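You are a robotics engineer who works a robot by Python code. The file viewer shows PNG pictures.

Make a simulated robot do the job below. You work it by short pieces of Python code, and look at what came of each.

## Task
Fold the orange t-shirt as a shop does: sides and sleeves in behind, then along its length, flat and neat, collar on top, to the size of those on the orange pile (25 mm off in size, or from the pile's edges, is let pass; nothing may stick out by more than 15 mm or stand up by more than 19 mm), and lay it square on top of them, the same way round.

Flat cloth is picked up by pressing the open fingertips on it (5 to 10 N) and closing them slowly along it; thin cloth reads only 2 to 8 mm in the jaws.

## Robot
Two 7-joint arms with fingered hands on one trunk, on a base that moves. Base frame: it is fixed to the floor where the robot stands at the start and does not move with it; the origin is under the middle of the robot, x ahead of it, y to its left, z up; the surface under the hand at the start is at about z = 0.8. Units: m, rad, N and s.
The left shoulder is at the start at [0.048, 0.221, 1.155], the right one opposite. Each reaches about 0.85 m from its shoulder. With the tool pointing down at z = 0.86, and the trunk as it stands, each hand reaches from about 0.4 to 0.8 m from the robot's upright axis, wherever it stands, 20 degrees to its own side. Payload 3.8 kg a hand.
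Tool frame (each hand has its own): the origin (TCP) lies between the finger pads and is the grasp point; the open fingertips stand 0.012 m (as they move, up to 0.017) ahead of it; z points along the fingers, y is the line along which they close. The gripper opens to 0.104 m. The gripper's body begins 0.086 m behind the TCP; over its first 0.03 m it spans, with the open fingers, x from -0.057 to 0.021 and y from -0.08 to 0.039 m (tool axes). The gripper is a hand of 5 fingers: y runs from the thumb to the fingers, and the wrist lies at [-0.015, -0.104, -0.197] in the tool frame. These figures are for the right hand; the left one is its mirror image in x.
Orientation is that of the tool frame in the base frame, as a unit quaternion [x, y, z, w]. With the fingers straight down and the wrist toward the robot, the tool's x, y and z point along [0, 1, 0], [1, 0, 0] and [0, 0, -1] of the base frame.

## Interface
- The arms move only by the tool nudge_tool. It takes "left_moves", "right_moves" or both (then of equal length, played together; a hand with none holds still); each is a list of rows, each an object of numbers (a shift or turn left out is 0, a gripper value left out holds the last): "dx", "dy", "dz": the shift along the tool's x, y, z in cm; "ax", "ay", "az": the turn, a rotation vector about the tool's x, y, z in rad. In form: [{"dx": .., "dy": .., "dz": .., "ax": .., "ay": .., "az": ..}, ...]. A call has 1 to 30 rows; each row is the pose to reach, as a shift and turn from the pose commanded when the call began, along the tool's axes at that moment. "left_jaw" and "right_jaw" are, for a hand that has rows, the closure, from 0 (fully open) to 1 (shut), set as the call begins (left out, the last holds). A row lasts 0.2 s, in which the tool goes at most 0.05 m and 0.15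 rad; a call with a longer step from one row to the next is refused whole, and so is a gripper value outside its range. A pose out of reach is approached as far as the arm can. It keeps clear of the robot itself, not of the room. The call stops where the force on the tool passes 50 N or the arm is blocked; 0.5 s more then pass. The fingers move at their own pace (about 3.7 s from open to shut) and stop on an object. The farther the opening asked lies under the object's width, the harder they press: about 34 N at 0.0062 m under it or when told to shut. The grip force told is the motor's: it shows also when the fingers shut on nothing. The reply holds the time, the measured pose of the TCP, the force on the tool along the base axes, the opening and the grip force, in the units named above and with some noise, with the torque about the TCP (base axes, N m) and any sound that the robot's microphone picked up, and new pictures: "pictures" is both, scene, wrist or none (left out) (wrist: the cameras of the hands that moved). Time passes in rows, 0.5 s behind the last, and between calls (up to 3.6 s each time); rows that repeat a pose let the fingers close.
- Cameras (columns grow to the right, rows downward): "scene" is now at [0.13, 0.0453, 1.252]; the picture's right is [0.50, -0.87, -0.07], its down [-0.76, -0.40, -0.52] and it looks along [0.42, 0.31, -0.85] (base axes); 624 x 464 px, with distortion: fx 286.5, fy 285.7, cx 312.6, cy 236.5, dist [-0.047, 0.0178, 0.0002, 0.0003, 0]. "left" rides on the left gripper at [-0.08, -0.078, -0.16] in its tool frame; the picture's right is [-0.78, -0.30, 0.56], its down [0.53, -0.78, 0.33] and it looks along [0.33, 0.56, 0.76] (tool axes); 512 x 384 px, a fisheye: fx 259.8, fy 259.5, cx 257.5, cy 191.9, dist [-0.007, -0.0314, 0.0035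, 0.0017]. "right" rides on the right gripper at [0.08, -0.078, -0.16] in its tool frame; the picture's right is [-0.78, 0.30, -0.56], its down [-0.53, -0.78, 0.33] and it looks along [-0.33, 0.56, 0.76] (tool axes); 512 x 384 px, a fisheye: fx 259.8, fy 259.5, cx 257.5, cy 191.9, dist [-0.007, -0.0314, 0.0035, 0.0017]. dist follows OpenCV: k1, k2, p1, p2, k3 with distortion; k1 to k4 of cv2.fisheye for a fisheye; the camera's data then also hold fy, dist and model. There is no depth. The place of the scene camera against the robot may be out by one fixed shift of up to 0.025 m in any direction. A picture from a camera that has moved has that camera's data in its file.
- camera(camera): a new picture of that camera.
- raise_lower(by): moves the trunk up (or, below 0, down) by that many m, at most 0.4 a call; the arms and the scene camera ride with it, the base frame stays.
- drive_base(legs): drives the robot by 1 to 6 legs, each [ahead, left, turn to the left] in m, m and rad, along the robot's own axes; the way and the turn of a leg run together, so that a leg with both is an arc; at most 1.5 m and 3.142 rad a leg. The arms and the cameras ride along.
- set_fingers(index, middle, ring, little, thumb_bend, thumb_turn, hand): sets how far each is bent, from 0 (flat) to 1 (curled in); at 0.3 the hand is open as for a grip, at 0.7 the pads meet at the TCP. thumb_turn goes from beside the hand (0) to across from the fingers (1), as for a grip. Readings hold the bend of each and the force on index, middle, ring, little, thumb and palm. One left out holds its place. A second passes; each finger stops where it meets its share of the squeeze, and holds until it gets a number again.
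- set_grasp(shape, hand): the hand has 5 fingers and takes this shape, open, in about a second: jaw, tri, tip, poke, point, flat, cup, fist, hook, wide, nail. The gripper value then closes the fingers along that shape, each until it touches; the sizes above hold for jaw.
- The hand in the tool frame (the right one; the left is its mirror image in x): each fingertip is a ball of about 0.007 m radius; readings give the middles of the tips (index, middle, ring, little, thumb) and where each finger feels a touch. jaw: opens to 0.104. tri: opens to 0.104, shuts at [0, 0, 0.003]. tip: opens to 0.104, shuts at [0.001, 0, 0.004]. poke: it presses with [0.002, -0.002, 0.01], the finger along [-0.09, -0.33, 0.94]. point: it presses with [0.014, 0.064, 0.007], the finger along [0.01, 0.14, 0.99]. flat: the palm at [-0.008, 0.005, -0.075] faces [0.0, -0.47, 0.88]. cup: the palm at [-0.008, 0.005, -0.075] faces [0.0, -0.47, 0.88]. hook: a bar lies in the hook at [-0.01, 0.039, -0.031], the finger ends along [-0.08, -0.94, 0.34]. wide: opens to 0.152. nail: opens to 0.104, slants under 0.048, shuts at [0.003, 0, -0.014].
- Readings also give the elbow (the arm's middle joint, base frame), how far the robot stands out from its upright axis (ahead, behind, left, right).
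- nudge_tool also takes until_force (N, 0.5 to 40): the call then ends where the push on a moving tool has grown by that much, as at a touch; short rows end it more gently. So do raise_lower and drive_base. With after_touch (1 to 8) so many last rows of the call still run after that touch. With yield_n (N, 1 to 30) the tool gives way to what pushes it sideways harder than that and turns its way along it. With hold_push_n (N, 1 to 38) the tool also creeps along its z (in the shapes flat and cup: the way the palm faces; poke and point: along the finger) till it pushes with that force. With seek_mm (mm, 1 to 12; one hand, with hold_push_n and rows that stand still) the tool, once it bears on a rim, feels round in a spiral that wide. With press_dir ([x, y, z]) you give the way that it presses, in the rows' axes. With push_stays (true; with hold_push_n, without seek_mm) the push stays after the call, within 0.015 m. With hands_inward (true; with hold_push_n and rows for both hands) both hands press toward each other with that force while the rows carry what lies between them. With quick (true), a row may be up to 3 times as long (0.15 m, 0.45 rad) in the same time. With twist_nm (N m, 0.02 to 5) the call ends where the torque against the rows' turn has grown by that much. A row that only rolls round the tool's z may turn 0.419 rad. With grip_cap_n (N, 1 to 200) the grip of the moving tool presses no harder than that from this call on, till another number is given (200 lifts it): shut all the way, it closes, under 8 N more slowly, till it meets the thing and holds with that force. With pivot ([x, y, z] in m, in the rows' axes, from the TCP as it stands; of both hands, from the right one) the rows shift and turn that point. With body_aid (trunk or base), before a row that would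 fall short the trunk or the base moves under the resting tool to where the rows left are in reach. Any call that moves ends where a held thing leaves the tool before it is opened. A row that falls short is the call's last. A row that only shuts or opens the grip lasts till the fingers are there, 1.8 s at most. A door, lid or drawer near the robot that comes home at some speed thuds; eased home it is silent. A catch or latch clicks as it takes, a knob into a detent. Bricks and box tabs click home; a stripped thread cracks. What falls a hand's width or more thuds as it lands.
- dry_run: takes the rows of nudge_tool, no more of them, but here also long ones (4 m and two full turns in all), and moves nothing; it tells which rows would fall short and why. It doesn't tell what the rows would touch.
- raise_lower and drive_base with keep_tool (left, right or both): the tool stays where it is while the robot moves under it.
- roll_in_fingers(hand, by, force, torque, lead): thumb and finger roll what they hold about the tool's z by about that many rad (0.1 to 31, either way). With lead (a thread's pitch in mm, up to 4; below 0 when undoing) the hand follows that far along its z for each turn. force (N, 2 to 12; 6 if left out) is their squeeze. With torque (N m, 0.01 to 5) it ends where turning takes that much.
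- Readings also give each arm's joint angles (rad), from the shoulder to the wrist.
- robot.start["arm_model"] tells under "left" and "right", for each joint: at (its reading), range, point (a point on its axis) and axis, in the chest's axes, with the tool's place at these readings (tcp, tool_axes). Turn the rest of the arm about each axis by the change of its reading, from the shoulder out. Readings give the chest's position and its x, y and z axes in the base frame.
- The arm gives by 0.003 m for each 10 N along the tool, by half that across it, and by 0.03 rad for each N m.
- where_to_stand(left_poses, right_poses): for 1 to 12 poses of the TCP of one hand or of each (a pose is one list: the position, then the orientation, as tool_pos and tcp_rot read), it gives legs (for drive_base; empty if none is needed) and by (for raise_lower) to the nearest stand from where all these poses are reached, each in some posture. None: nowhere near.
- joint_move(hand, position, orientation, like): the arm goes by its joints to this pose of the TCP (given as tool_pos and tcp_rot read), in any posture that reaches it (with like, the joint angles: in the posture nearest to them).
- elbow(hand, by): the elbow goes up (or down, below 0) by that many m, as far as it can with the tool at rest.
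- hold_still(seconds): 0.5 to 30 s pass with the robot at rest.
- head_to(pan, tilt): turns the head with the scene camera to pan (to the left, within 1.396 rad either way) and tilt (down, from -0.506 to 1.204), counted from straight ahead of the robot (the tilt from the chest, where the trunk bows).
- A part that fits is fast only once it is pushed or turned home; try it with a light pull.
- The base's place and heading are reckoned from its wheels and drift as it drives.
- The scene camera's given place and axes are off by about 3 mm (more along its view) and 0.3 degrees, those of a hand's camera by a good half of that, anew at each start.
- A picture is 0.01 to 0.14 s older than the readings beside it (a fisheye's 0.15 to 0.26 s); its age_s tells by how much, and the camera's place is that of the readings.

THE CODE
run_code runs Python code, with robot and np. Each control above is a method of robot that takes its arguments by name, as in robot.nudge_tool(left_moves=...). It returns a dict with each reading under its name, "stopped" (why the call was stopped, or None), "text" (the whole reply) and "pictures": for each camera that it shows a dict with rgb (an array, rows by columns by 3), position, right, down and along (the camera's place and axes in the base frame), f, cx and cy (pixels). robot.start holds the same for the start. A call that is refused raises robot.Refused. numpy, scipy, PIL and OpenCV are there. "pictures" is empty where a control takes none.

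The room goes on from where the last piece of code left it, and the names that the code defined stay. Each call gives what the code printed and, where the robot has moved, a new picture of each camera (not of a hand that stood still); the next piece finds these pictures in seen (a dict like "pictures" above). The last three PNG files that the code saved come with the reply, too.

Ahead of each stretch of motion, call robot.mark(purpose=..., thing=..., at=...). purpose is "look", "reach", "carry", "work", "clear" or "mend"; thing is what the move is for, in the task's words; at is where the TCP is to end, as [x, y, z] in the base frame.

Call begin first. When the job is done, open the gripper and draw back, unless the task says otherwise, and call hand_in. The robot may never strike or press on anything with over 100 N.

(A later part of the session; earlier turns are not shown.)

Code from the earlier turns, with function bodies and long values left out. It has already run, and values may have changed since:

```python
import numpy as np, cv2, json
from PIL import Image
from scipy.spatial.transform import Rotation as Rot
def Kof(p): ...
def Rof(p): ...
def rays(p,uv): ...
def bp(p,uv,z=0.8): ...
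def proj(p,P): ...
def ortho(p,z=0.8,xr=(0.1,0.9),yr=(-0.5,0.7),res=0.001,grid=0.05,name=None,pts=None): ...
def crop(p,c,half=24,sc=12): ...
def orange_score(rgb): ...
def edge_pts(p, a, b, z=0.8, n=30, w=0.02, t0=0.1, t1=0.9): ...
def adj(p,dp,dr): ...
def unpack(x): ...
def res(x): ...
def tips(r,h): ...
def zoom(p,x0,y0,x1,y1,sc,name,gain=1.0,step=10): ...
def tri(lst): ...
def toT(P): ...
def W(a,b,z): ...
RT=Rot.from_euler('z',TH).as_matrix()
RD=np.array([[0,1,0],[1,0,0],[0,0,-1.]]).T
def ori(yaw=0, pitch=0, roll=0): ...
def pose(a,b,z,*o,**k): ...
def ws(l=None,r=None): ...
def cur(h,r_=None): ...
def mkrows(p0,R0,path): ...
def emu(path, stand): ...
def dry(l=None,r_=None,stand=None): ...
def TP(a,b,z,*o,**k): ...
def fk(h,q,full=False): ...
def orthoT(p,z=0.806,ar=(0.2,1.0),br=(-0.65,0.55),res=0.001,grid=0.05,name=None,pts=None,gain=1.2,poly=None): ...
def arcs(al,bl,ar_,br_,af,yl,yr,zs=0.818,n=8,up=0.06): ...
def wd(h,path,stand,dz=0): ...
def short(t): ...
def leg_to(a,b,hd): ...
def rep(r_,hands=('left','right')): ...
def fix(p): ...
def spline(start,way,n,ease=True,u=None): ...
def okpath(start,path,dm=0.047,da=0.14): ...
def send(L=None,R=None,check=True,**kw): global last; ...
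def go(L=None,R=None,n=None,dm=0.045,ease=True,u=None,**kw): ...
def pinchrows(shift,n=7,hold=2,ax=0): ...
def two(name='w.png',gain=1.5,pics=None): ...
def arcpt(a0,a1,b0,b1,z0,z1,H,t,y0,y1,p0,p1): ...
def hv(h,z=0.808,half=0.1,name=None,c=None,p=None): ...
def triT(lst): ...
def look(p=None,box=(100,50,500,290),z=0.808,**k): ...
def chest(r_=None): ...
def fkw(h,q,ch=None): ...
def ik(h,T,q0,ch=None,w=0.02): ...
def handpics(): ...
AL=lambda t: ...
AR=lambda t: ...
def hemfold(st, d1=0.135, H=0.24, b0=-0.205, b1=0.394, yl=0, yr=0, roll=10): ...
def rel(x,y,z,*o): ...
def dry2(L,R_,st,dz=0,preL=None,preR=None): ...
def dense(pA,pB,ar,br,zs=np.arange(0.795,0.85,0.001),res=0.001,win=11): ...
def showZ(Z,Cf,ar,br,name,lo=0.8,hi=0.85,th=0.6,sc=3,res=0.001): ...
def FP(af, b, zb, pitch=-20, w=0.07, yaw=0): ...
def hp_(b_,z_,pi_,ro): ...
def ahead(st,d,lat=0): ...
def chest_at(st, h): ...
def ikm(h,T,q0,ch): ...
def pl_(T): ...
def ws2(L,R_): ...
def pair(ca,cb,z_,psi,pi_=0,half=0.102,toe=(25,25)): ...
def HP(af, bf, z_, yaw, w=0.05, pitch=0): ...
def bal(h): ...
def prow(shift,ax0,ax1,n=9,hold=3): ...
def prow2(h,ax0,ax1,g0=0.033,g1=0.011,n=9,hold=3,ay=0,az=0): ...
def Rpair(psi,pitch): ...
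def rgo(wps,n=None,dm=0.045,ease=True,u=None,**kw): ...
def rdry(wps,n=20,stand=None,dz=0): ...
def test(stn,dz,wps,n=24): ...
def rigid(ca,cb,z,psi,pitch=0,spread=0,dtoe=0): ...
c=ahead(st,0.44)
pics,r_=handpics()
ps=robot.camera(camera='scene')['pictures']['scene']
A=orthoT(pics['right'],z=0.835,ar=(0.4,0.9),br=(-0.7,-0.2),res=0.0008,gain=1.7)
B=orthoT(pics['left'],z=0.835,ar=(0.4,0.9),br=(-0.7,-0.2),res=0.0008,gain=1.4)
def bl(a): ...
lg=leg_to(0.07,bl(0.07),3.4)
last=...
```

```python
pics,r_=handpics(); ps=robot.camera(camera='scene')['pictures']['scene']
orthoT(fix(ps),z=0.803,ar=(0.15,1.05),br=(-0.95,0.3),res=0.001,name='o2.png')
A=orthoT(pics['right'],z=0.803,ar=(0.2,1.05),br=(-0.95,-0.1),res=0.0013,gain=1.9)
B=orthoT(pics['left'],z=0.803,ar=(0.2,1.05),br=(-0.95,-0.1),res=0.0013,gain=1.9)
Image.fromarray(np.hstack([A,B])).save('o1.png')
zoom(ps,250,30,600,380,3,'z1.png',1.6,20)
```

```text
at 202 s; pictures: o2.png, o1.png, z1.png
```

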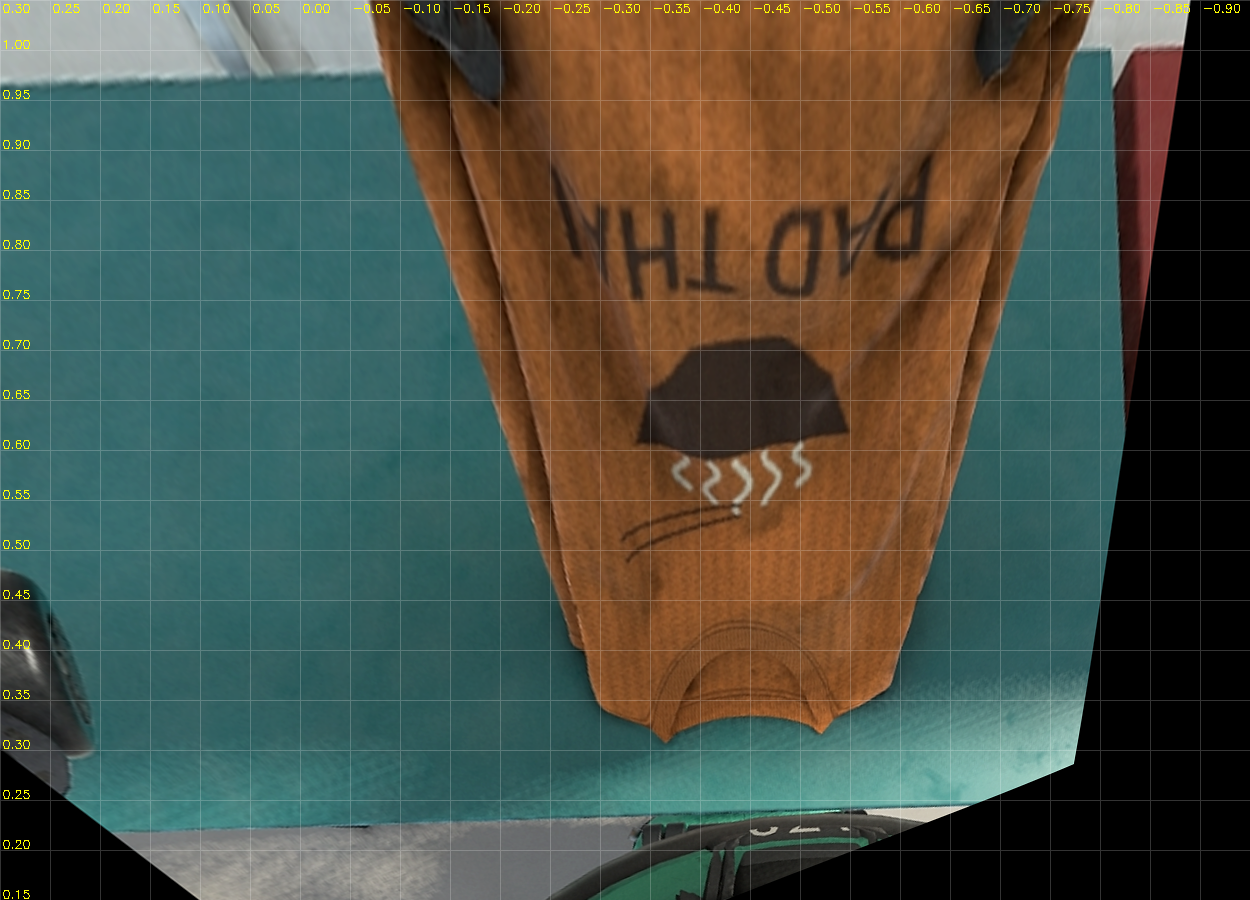

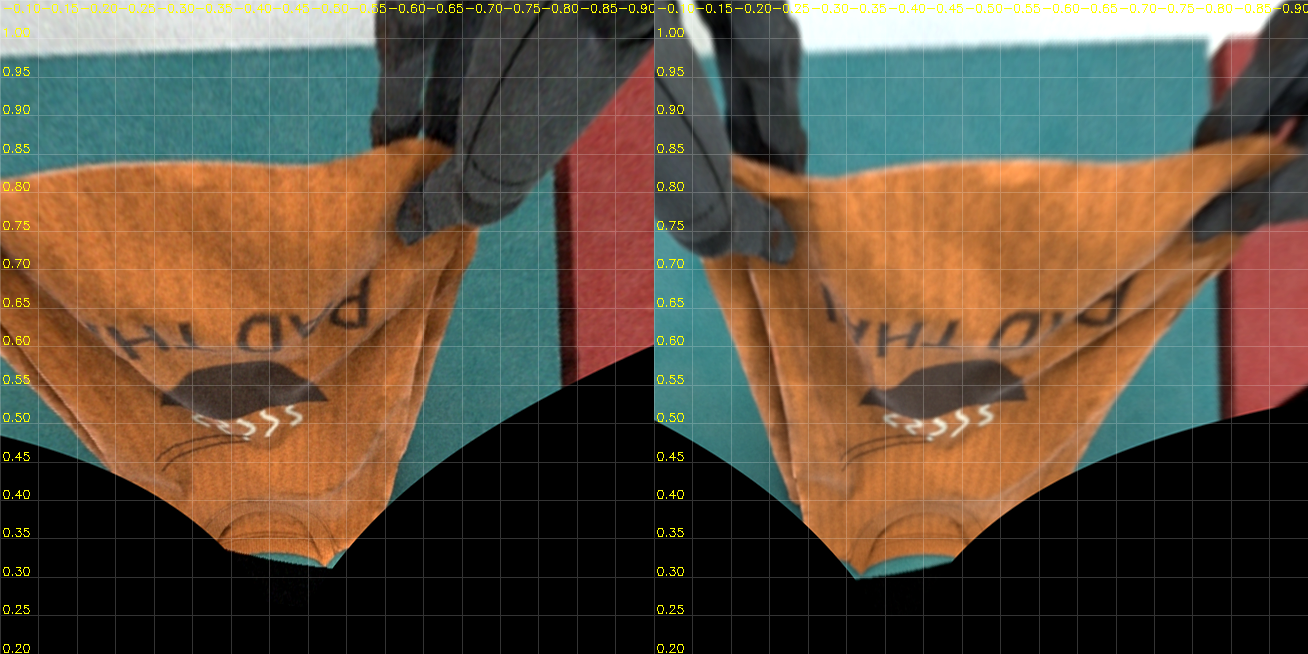

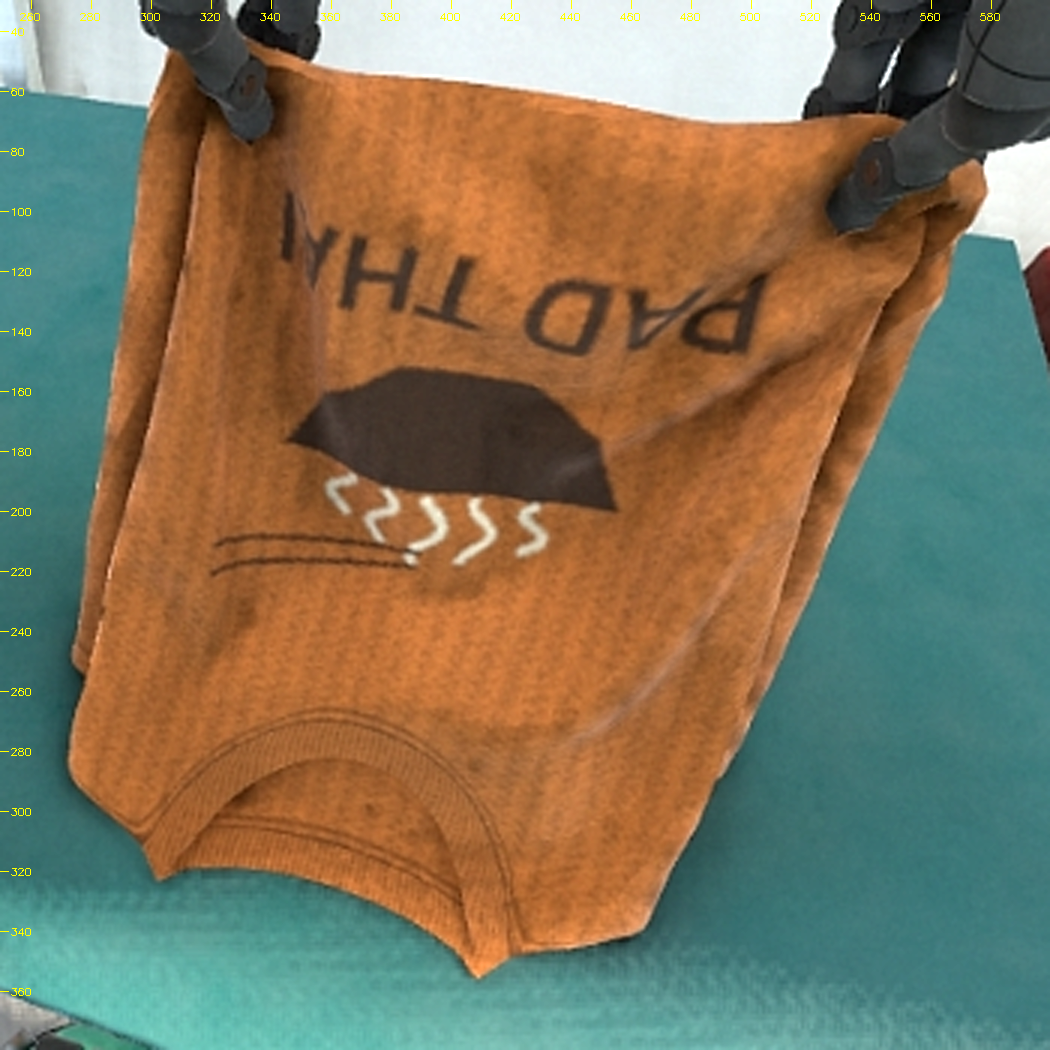

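```python
SP,DT=0.012,9
def wp(a,z,pit,db=-0.002,psi=3.4): return (a,bl(a)+db,z,psi,pit,SP,DT)
robot.mark(purpose='carry',thing='orange t-shirt (folded) onto the orange pile',at=list(map(float,W(0.75,bl(0.75),0.858))))
rgo([wp(0.59,1.025,2),wp(0.655,0.955,-2),wp(0.705,0.89,-6)],n=14,pictures='both')
```

```text
t 205.6 stopped None base [ 0.079 -0.47 ] 4.1 chest [0.2142, -0.4273, 1.1504]
left T [ 0.6995 -0.3383  0.8896] F [0.1, -0.5, -0.6] w 0.0005 gf 32.0 ff [0.0, 0.0, 0.0, 0.0, 0.0, 0.0] q [1.011, 0.494, -0.777, 1.559, 0.73, -1.196, 0.342]
right T [ 0.7105 -0.5349  0.8893] F [-0.4, 0.6, -0.2] w 0.0 gf 31.7 ff [0.0, 0.0, 0.0, 0.1, 0.0, 0.0] q [0.984, 0.48, -0.75, 1.604, 0.574, -1.306, 0.443]
["left joints allow a turn about the tool's z of: [1.571, -2.094]", "right joints allow a turn about the tool's z of: [2.094, -1.745]", 'stops so far: 1']
at 206 s; pictures: scene, right, left
```

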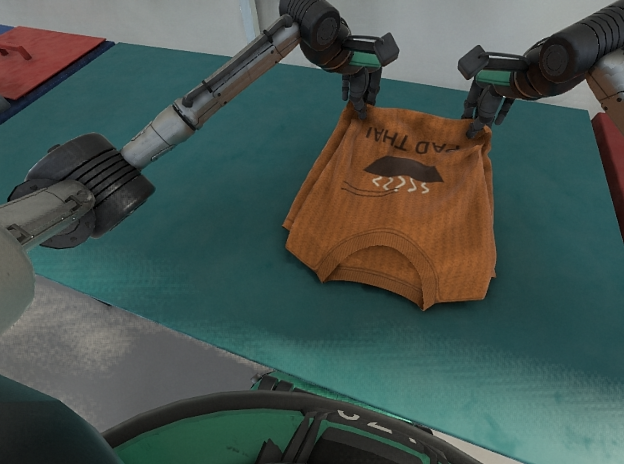

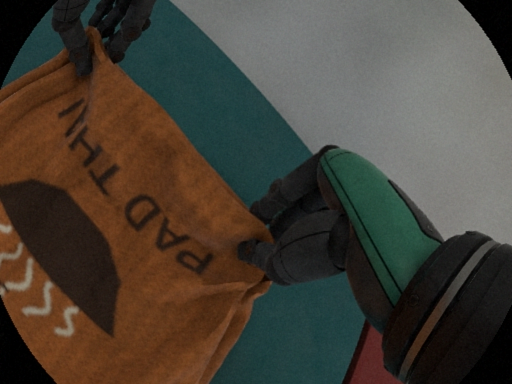

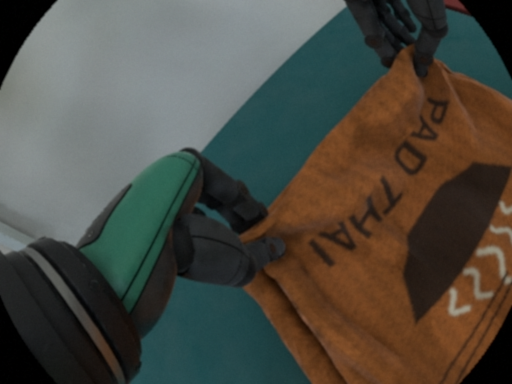

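```python
pics,r_=handpics(); ps=robot.camera(camera='scene')['pictures']['scene']
orthoT(fix(ps),z=0.845,ar=(0.3,0.9),br=(-0.72,-0.18),res=0.0006,name='o2.png',gain=1.6)
A=orthoT(pics['right'],z=0.835,ar=(0.45,0.95),br=(-0.7,-0.2),res=0.0008,gain=2)
B=orthoT(pics['left'],z=0.835,ar=(0.45,0.95),br=(-0.7,-0.2),res=0.0008,gain=2)
Image.fromarray(np.hstack([A,B])).save('o1.png')
zoom(ps,270,80,520,330,4.5,'z1.png',1.7,20)
```

```text
at 206 s; pictures: o2.png, o1.png, z1.png
```

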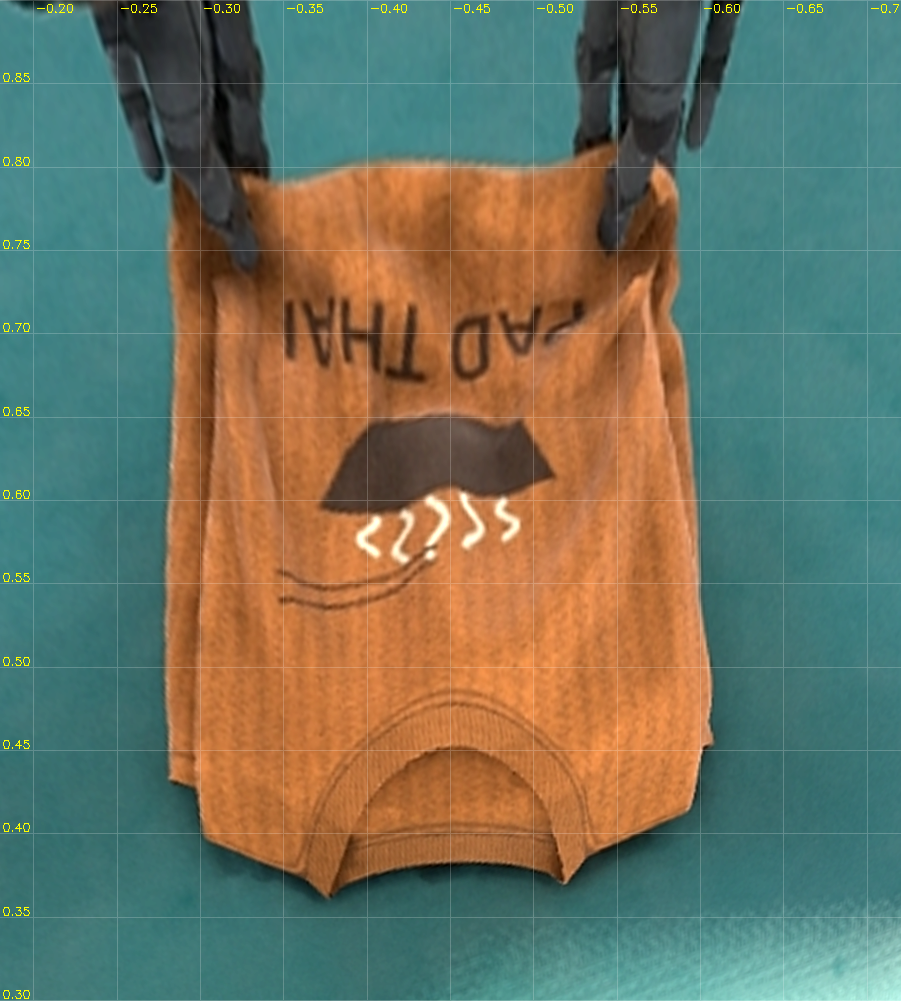

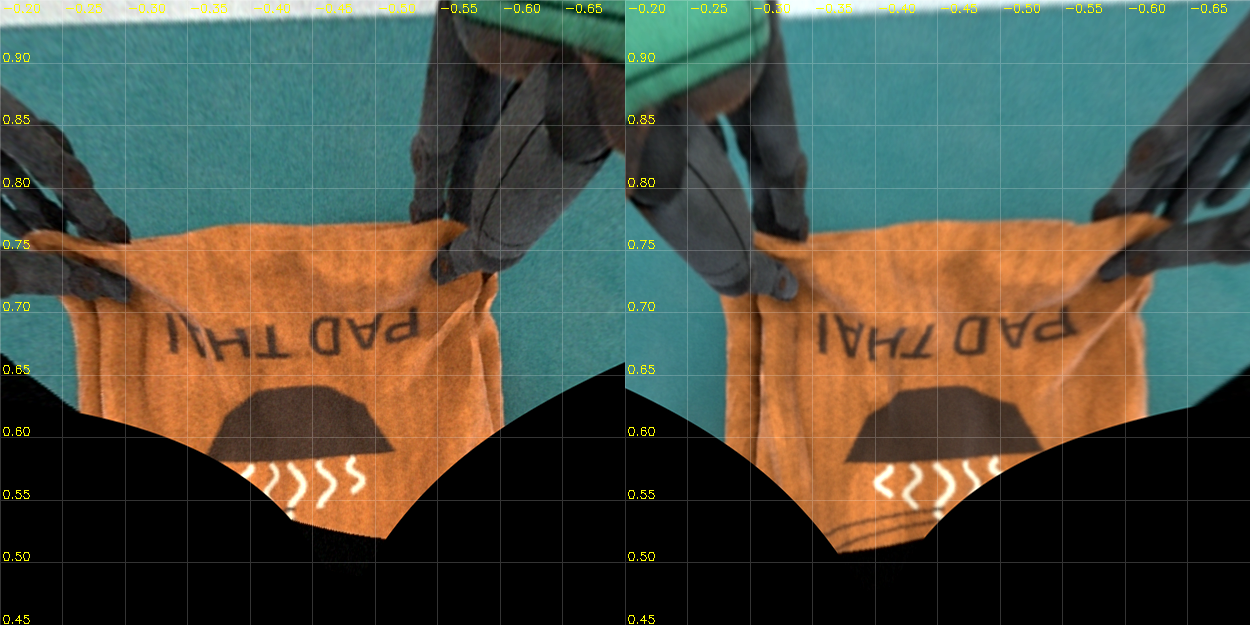

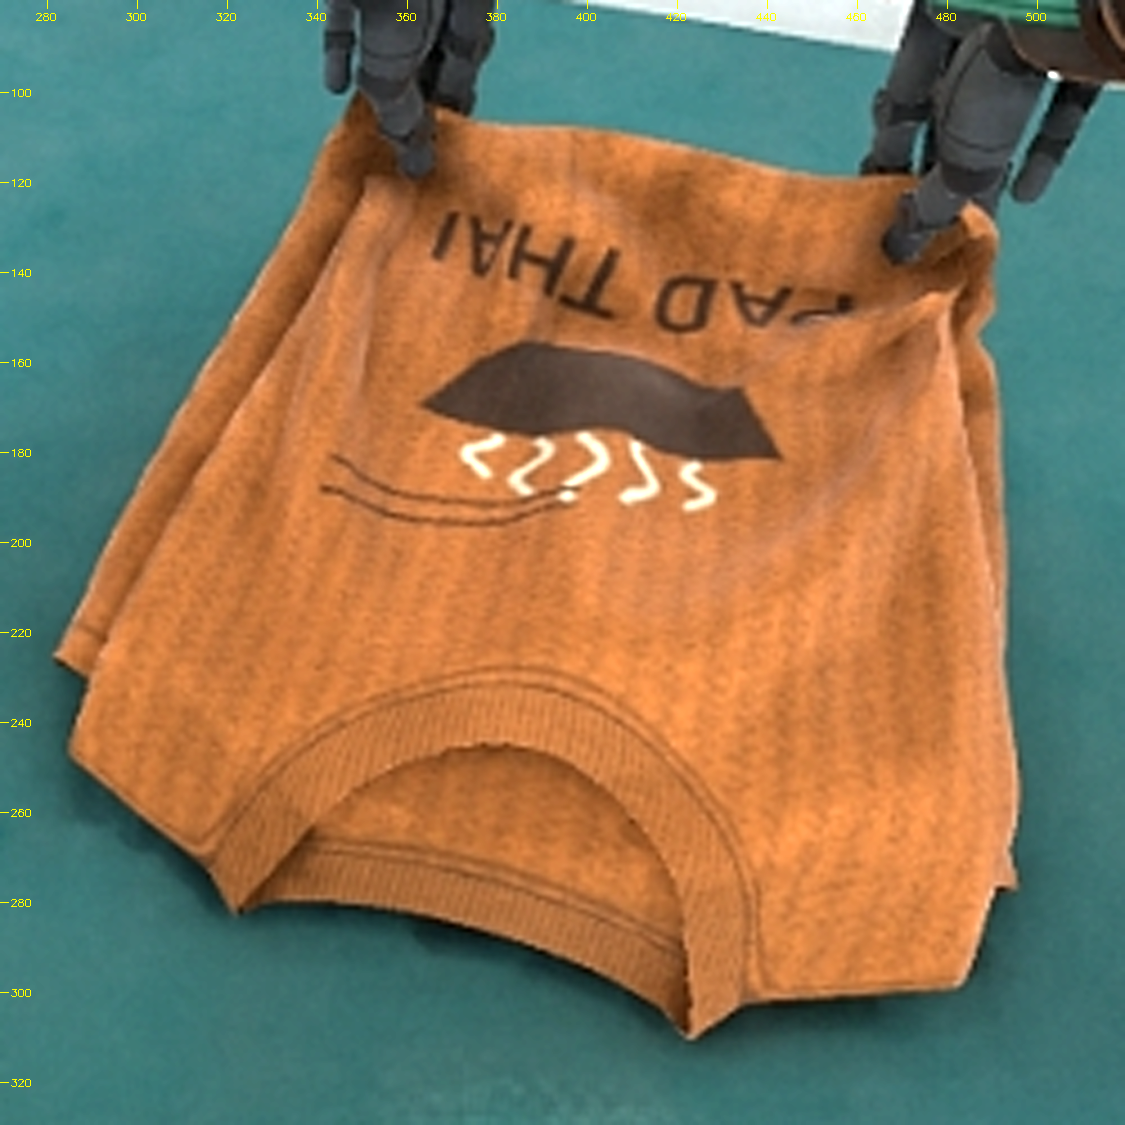

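```python
rgo([wp(0.732,0.872,-10),wp(0.752,0.863,-13)],n=7,pictures='both')
ps=last['pictures']['scene']
orthoT(fix(ps),z=0.845,ar=(0.3,0.9),br=(-0.72,-0.18),res=0.0006,name='o2.png',gain=1.6)
A=orthoT(last['pictures']['right'],z=0.835,ar=(0.5,0.95),br=(-0.7,-0.2),res=0.0008,gain=2)
B=orthoT(last['pictures']['left'],z=0.835,ar=(0.5,0.95),br=(-0.7,-0.2),res=0.0008,gain=2)
Image.fromarray(np.hstack([A,B])).save('o1.png')
```

```text
t 207.5 stopped None base [ 0.079 -0.47 ] 4.1 chest [0.2137, -0.4274, 1.1504]
left T [ 0.746  -0.3354  0.8639] F [-0.9, -0.8, 0.2] w 0.0005 gf 31.9 ff [0.1, 0.1, 0.0, 0.0, 0.0, 0.1] q [1.15, 0.321, -0.789, 1.133, 0.826, -1.173, 0.159]
right T [ 0.7581 -0.5324  0.8637] F [-0.8, 0.2, 1.2] w 0.0 gf 32.0 ff [0.0, 0.1, 0.1, 0.1, 0.0, 0.0] q [1.115, 0.328, -0.759, 1.206, 0.648, -1.251, 0.295]
["left joints allow a turn about the tool's z of: [0.698, -1.396]", "right joints allow a turn about the tool's z of: [1.396, -0.873]", 'stops so far: 1']
at 207 s; pictures: scene, right, left, o2.png, o1.png
```

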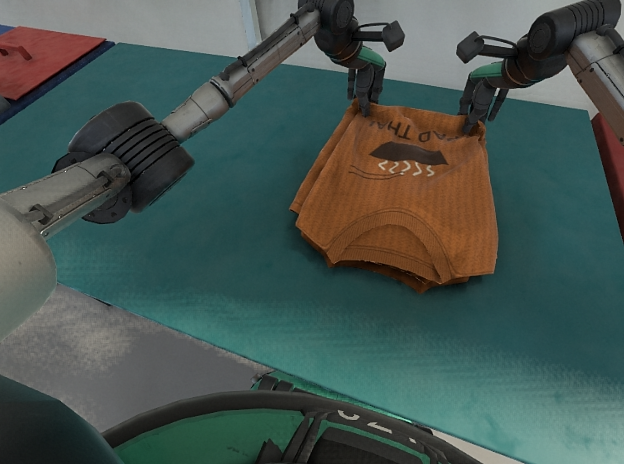

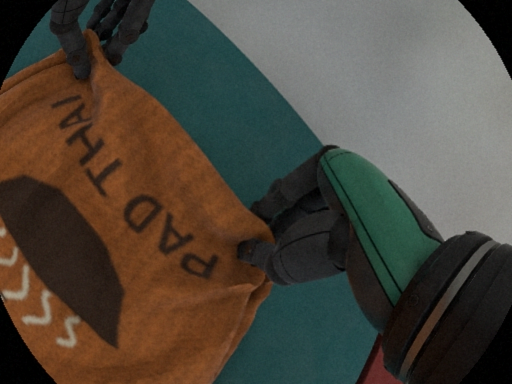

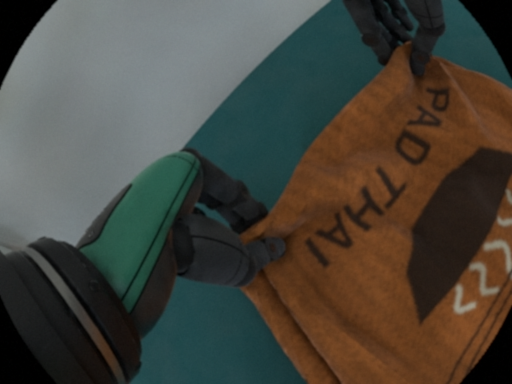

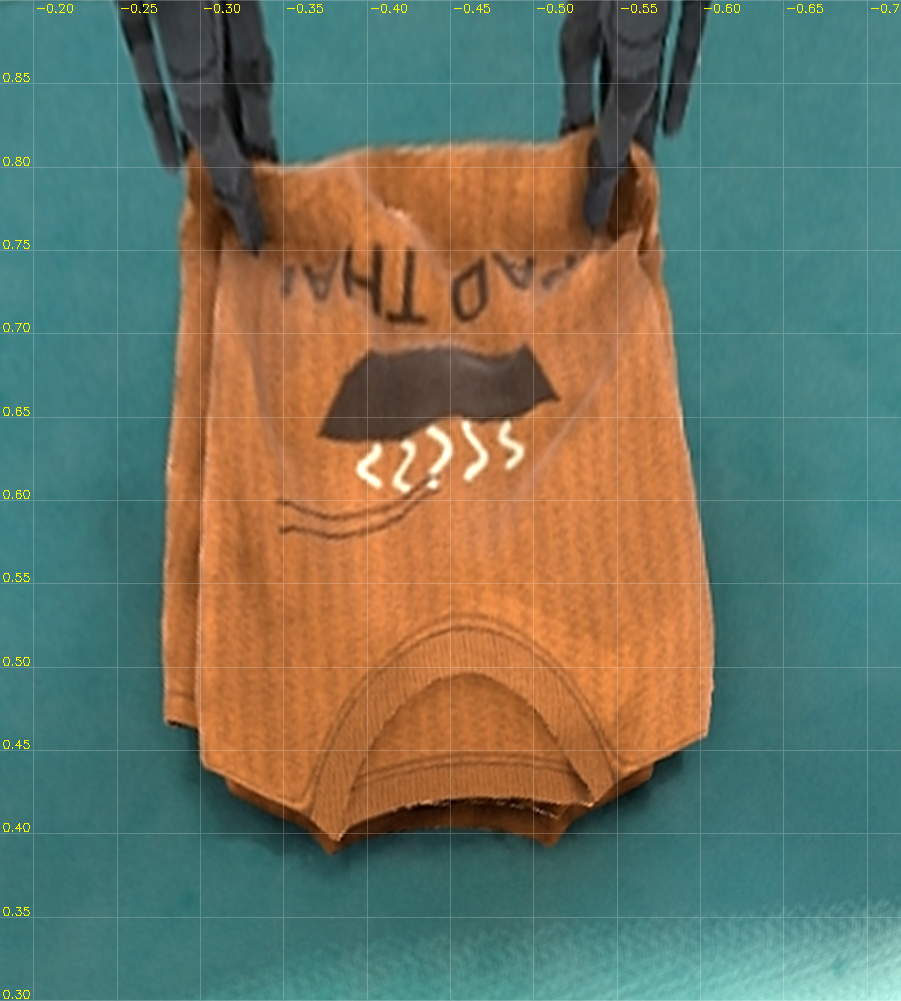

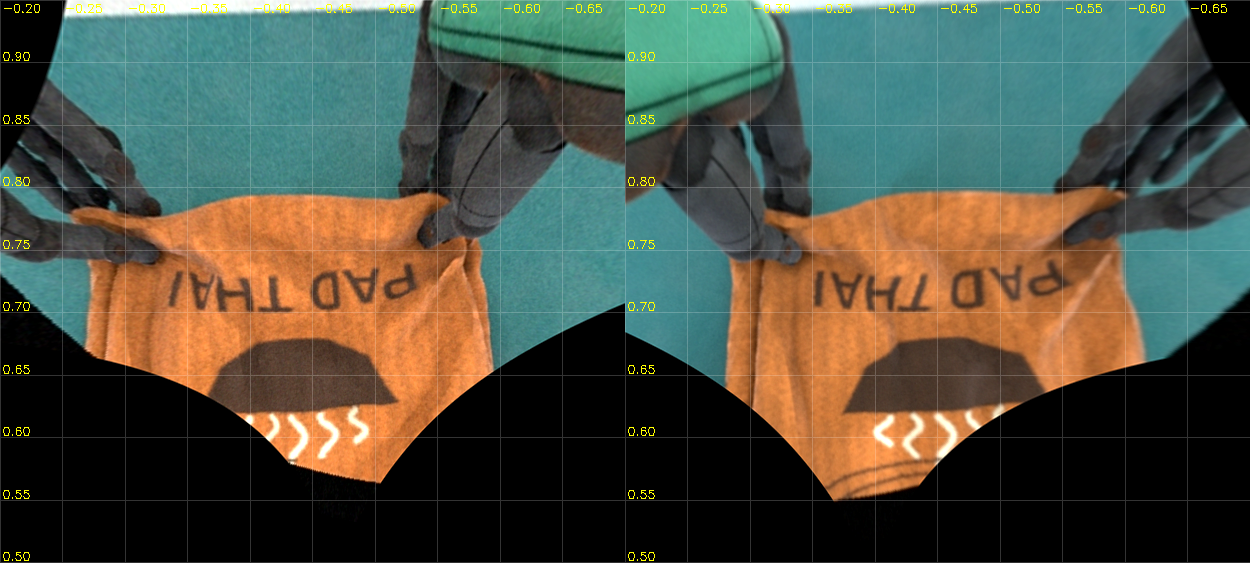

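```python
pics,r_=handpics(); ps=robot.camera(camera='scene')['pictures']['scene']
zoom(ps,270,80,520,310,4.5,'z1.png',1.7,20)
print(toT(fix(ps)['position']),fix(ps)['position'][2])
```

```text
[ 0.213  -0.4359] 1.2282974723993911
at 208 s; pictures: z1.png
```

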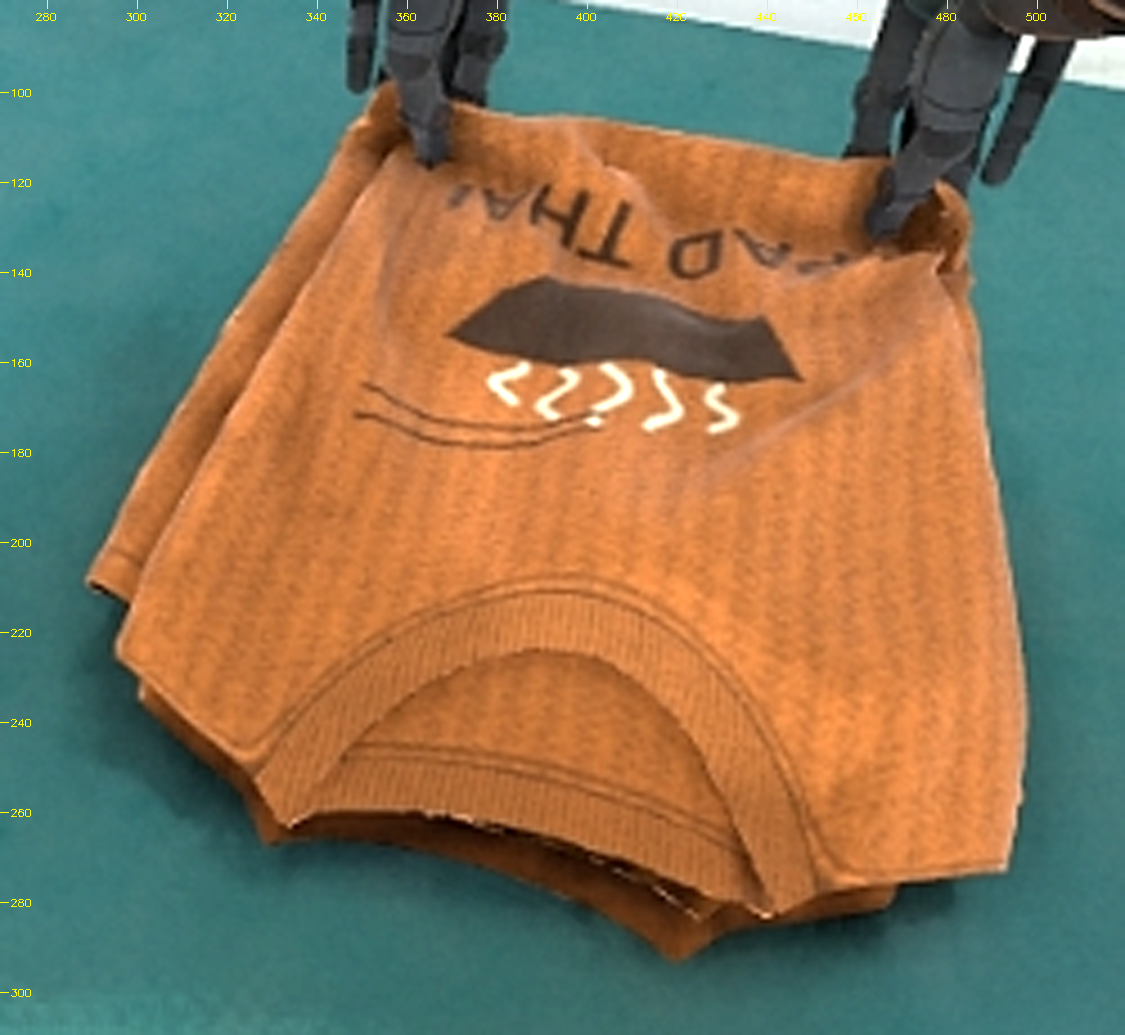

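```python
ar=(0.54,0.82); br=(-0.63,-0.25)
zs=np.arange(0.82,0.90,0.001)
Z,Cf=dense(pics['left'],pics['right'],ar,br,zs=zs,win=15); showZ(Z,Cf,ar,br,'d1.png',lo=0.83,hi=0.89,th=0.5)
Z2,Cf2=dense(fix(ps),pics['right'],ar,br,zs=zs,win=15); showZ(Z2,Cf2,ar,br,'d2.png',lo=0.83,hi=0.89,th=0.5)
zoom(pics['left'],230,200,420,384,5,'z2.png',2,20); zoom(pics['right'],120,200,310,384,5,'z3.png',2,20)
Image.fromarray(np.hstack([np.array(Image.open('z2.png')),np.array(Image.open('z3.png'))])).save('z2.png')
Image.open('d1.png').save('d1.png'); Image.open('d2.png').save('d2.png')
```

```text
at 208 s; pictures: z2.png, d1.png, d2.png
```

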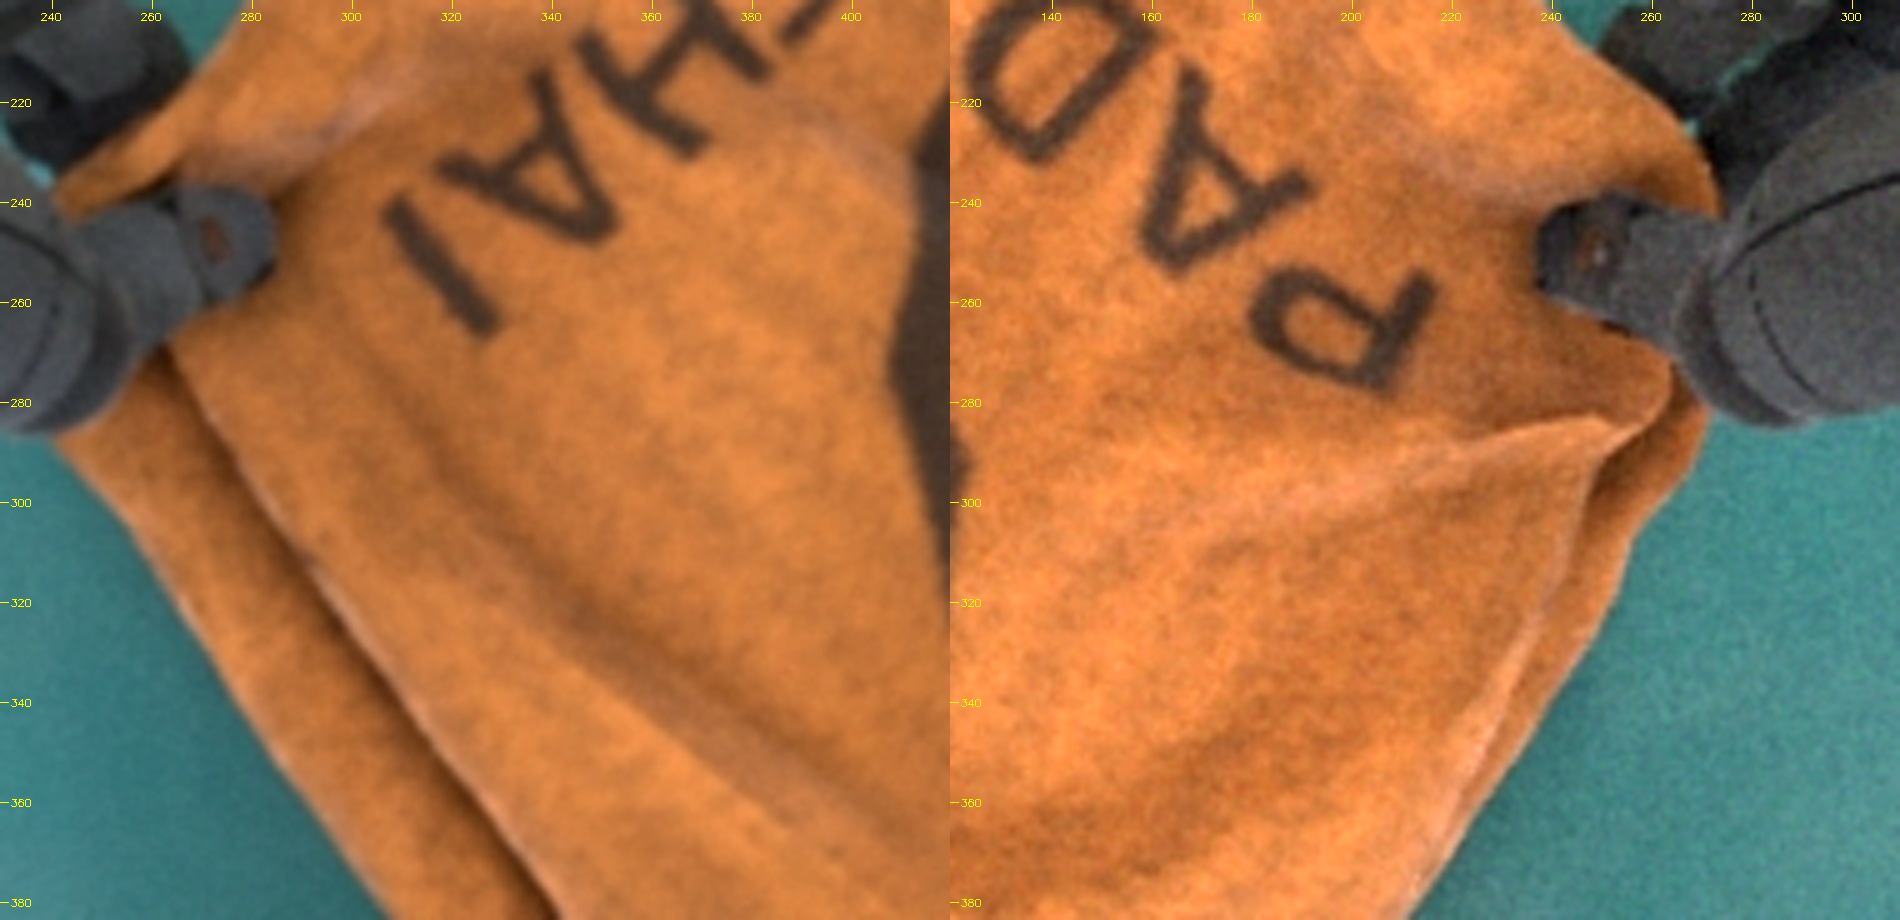

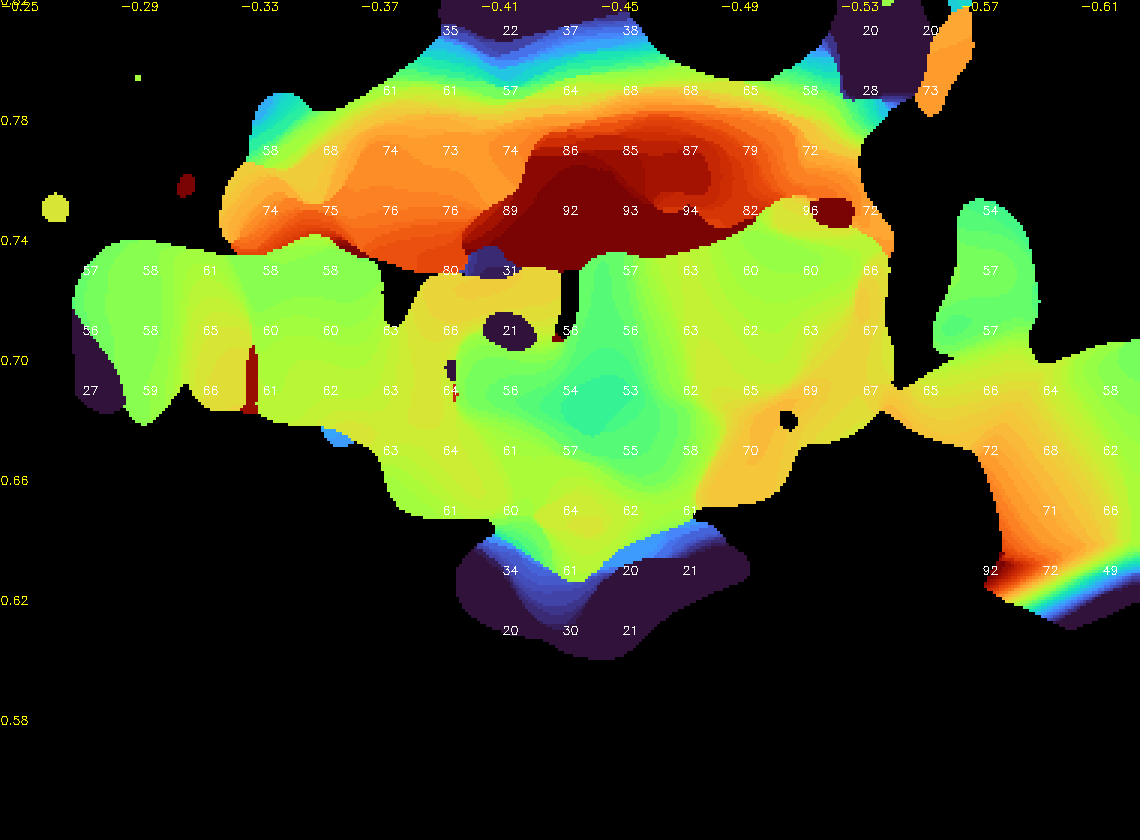

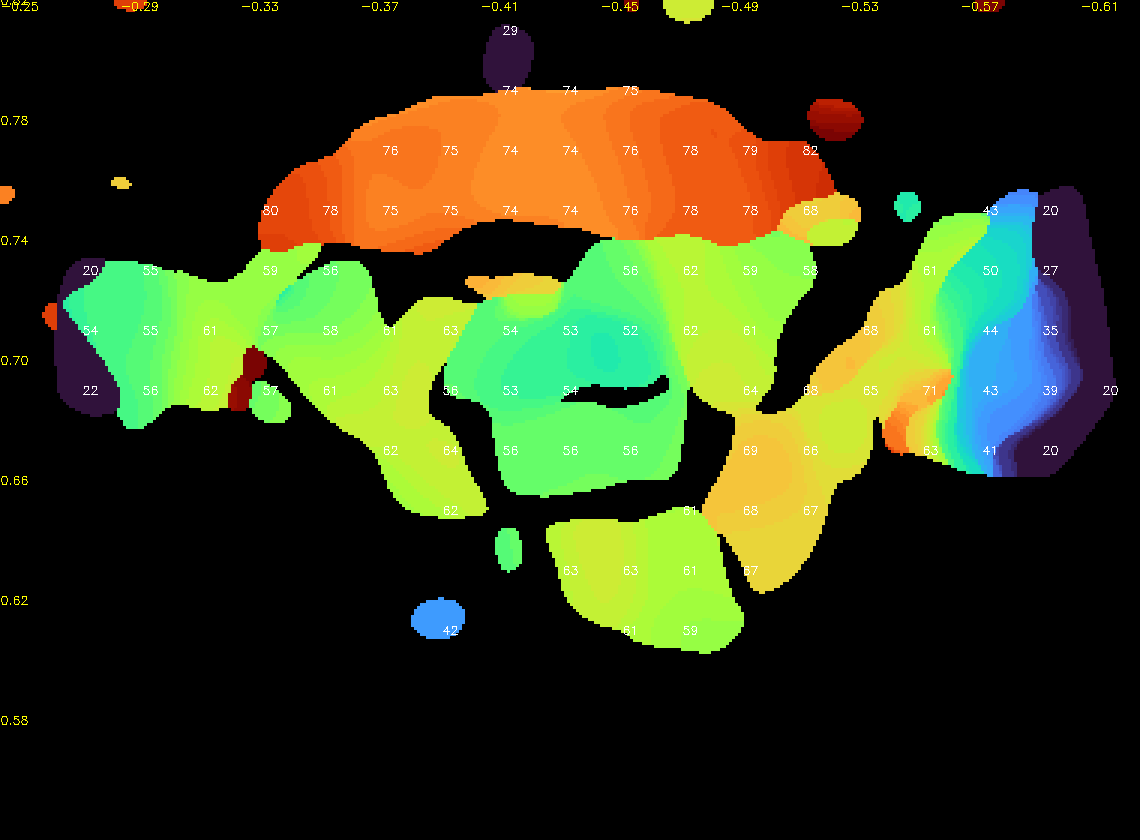

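```python
def TB(at,bt,zb,yaw,pitch,w):
    R=ori(yaw,pitch); return (W(at,bt,zb+0.007)-R@np.array([0,-(w/2+0.0075),0.003]),R)
def ypr(R):
    M=RT.T@R@RD.T; e=Rot.from_matrix(M).as_euler('ZYX',degrees=True); return np.round([e[0],-e[1],e[2]],1)
tl=tips(last,'left')[4]; tr=tips(last,'right')[4]; print(toT(tl),tl[2],toT(tr),tr[2],ypr(cur('left')[1]),ypr(cur('right')[1]))
def relpath(t,yaw,sg,R0_):
    a0,b0=toT(t); z0=t[2]-0.007; P=[]
    for i in range(7):
        s=(i+1)/7; w=min(0.036,0.0056*(i+0.5))
        R=Rot.from_matrix(R0_)*Rot.from_rotvec((Rot.from_matrix(R0_).inv()*Rot.from_matrix(ori(yaw,8))).as_rotvec()*s); R=R.as_matrix()
        P.append((W(a0,b0,z0+0.007+0.007*min(1,2*s))-R@np.array([0,-(w/2+0.0075),0.003]),R))
    for da,db,dz in ((0.008,0.003,0.007),(0.02,0.008,0.007),(0.032,0.013,0.007),(0.042,0.017,0.01),(0.046,0.019,0.025),(0.04,0.02,0.05),(0.025,0.021,0.08),(0.005,0.022,0.105),(-0.015,0.022,0.12),(-0.025,0.022,0.125)):
        P.append(TB(a0+da,b0+sg*db,z0+dz,yaw,8,0.036))
    return P
PL=relpath(tl,-18,1,cur('left')[1]); PR=relpath(tr,22,-1,cur('right')[1])
print(short(dry(PL,PR)))
```

```text
[ 0.7362 -0.3385] 0.8618323229130196 [ 0.7475 -0.5341] 0.8611434553026774 [-18.   -2.   -5.2] [18.5 -2.9  0.5]
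every row is in reach
at 208 s; pictures: scene
```

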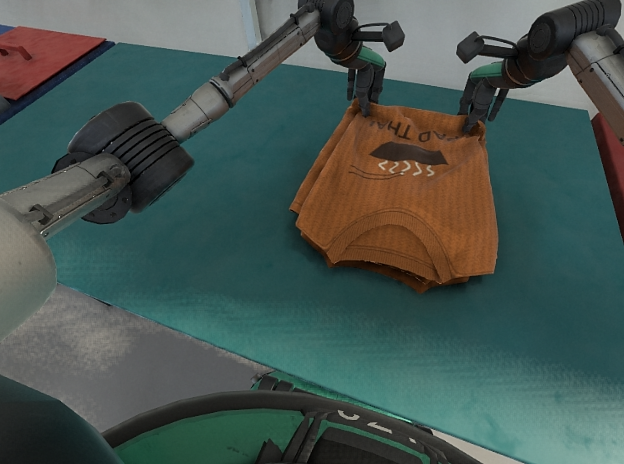

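```python
robot.mark(purpose='clear',thing='orange t-shirt: let go of the fold on the pile',at=list(map(float,PL[-1][0])))
send(PL,PR,left_jaw=0.65,right_jaw=0.65,pictures='both')
pics,r_=handpics(); ps=robot.camera(camera='scene')['pictures']['scene']
zoom(ps,270,80,520,310,4.5,'z1.png',1.7,20)
orthoT(fix(ps),z=0.858,ar=(0.35,0.85),br=(-0.68,-0.22),res=0.0005,name='o2.png',gain=1.6)
ar=(0.54,0.82); br=(-0.63,-0.25)
Z,Cf=dense(pics['left'],pics['right'],ar,br,zs=zs,win=13); showZ(Z,Cf,ar,br,'d1.png',lo=0.83,hi=0.89,th=0.5)
```

```text
t 212.2 stopped None base [ 0.079 -0.47 ] 4.1 chest [0.2144, -0.4274, 1.1504]
left T [ 0.7348 -0.3244  0.992 ] F [0.4, 0.0, -0.3] w 0.0382 gf 0.0 ff [0.0, 0.1, 0.0, 0.1, 0.0, 0.0] q [1.223, 0.454, -0.747, 1.468, 0.782, -1.295, 0.278]
right T [ 0.746  -0.5474  0.9919] F [0.4, -0.1, 0.0] w 0.037 gf 0.0 ff [0.0, 0.0, 0.1, 0.1, 0.0, 0.0] q [1.168, 0.473, -0.674, 1.518, 0.724, -1.344, 0.305]
["left joints allow a turn about the tool's z of: [1.396, -1.92]", "right joints allow a turn about the tool's z of: [2.094, -1.396]", 'stops so far: 1']
at 212 s; pictures: scene, right, left, z1.png, o2.png, d1.png
```

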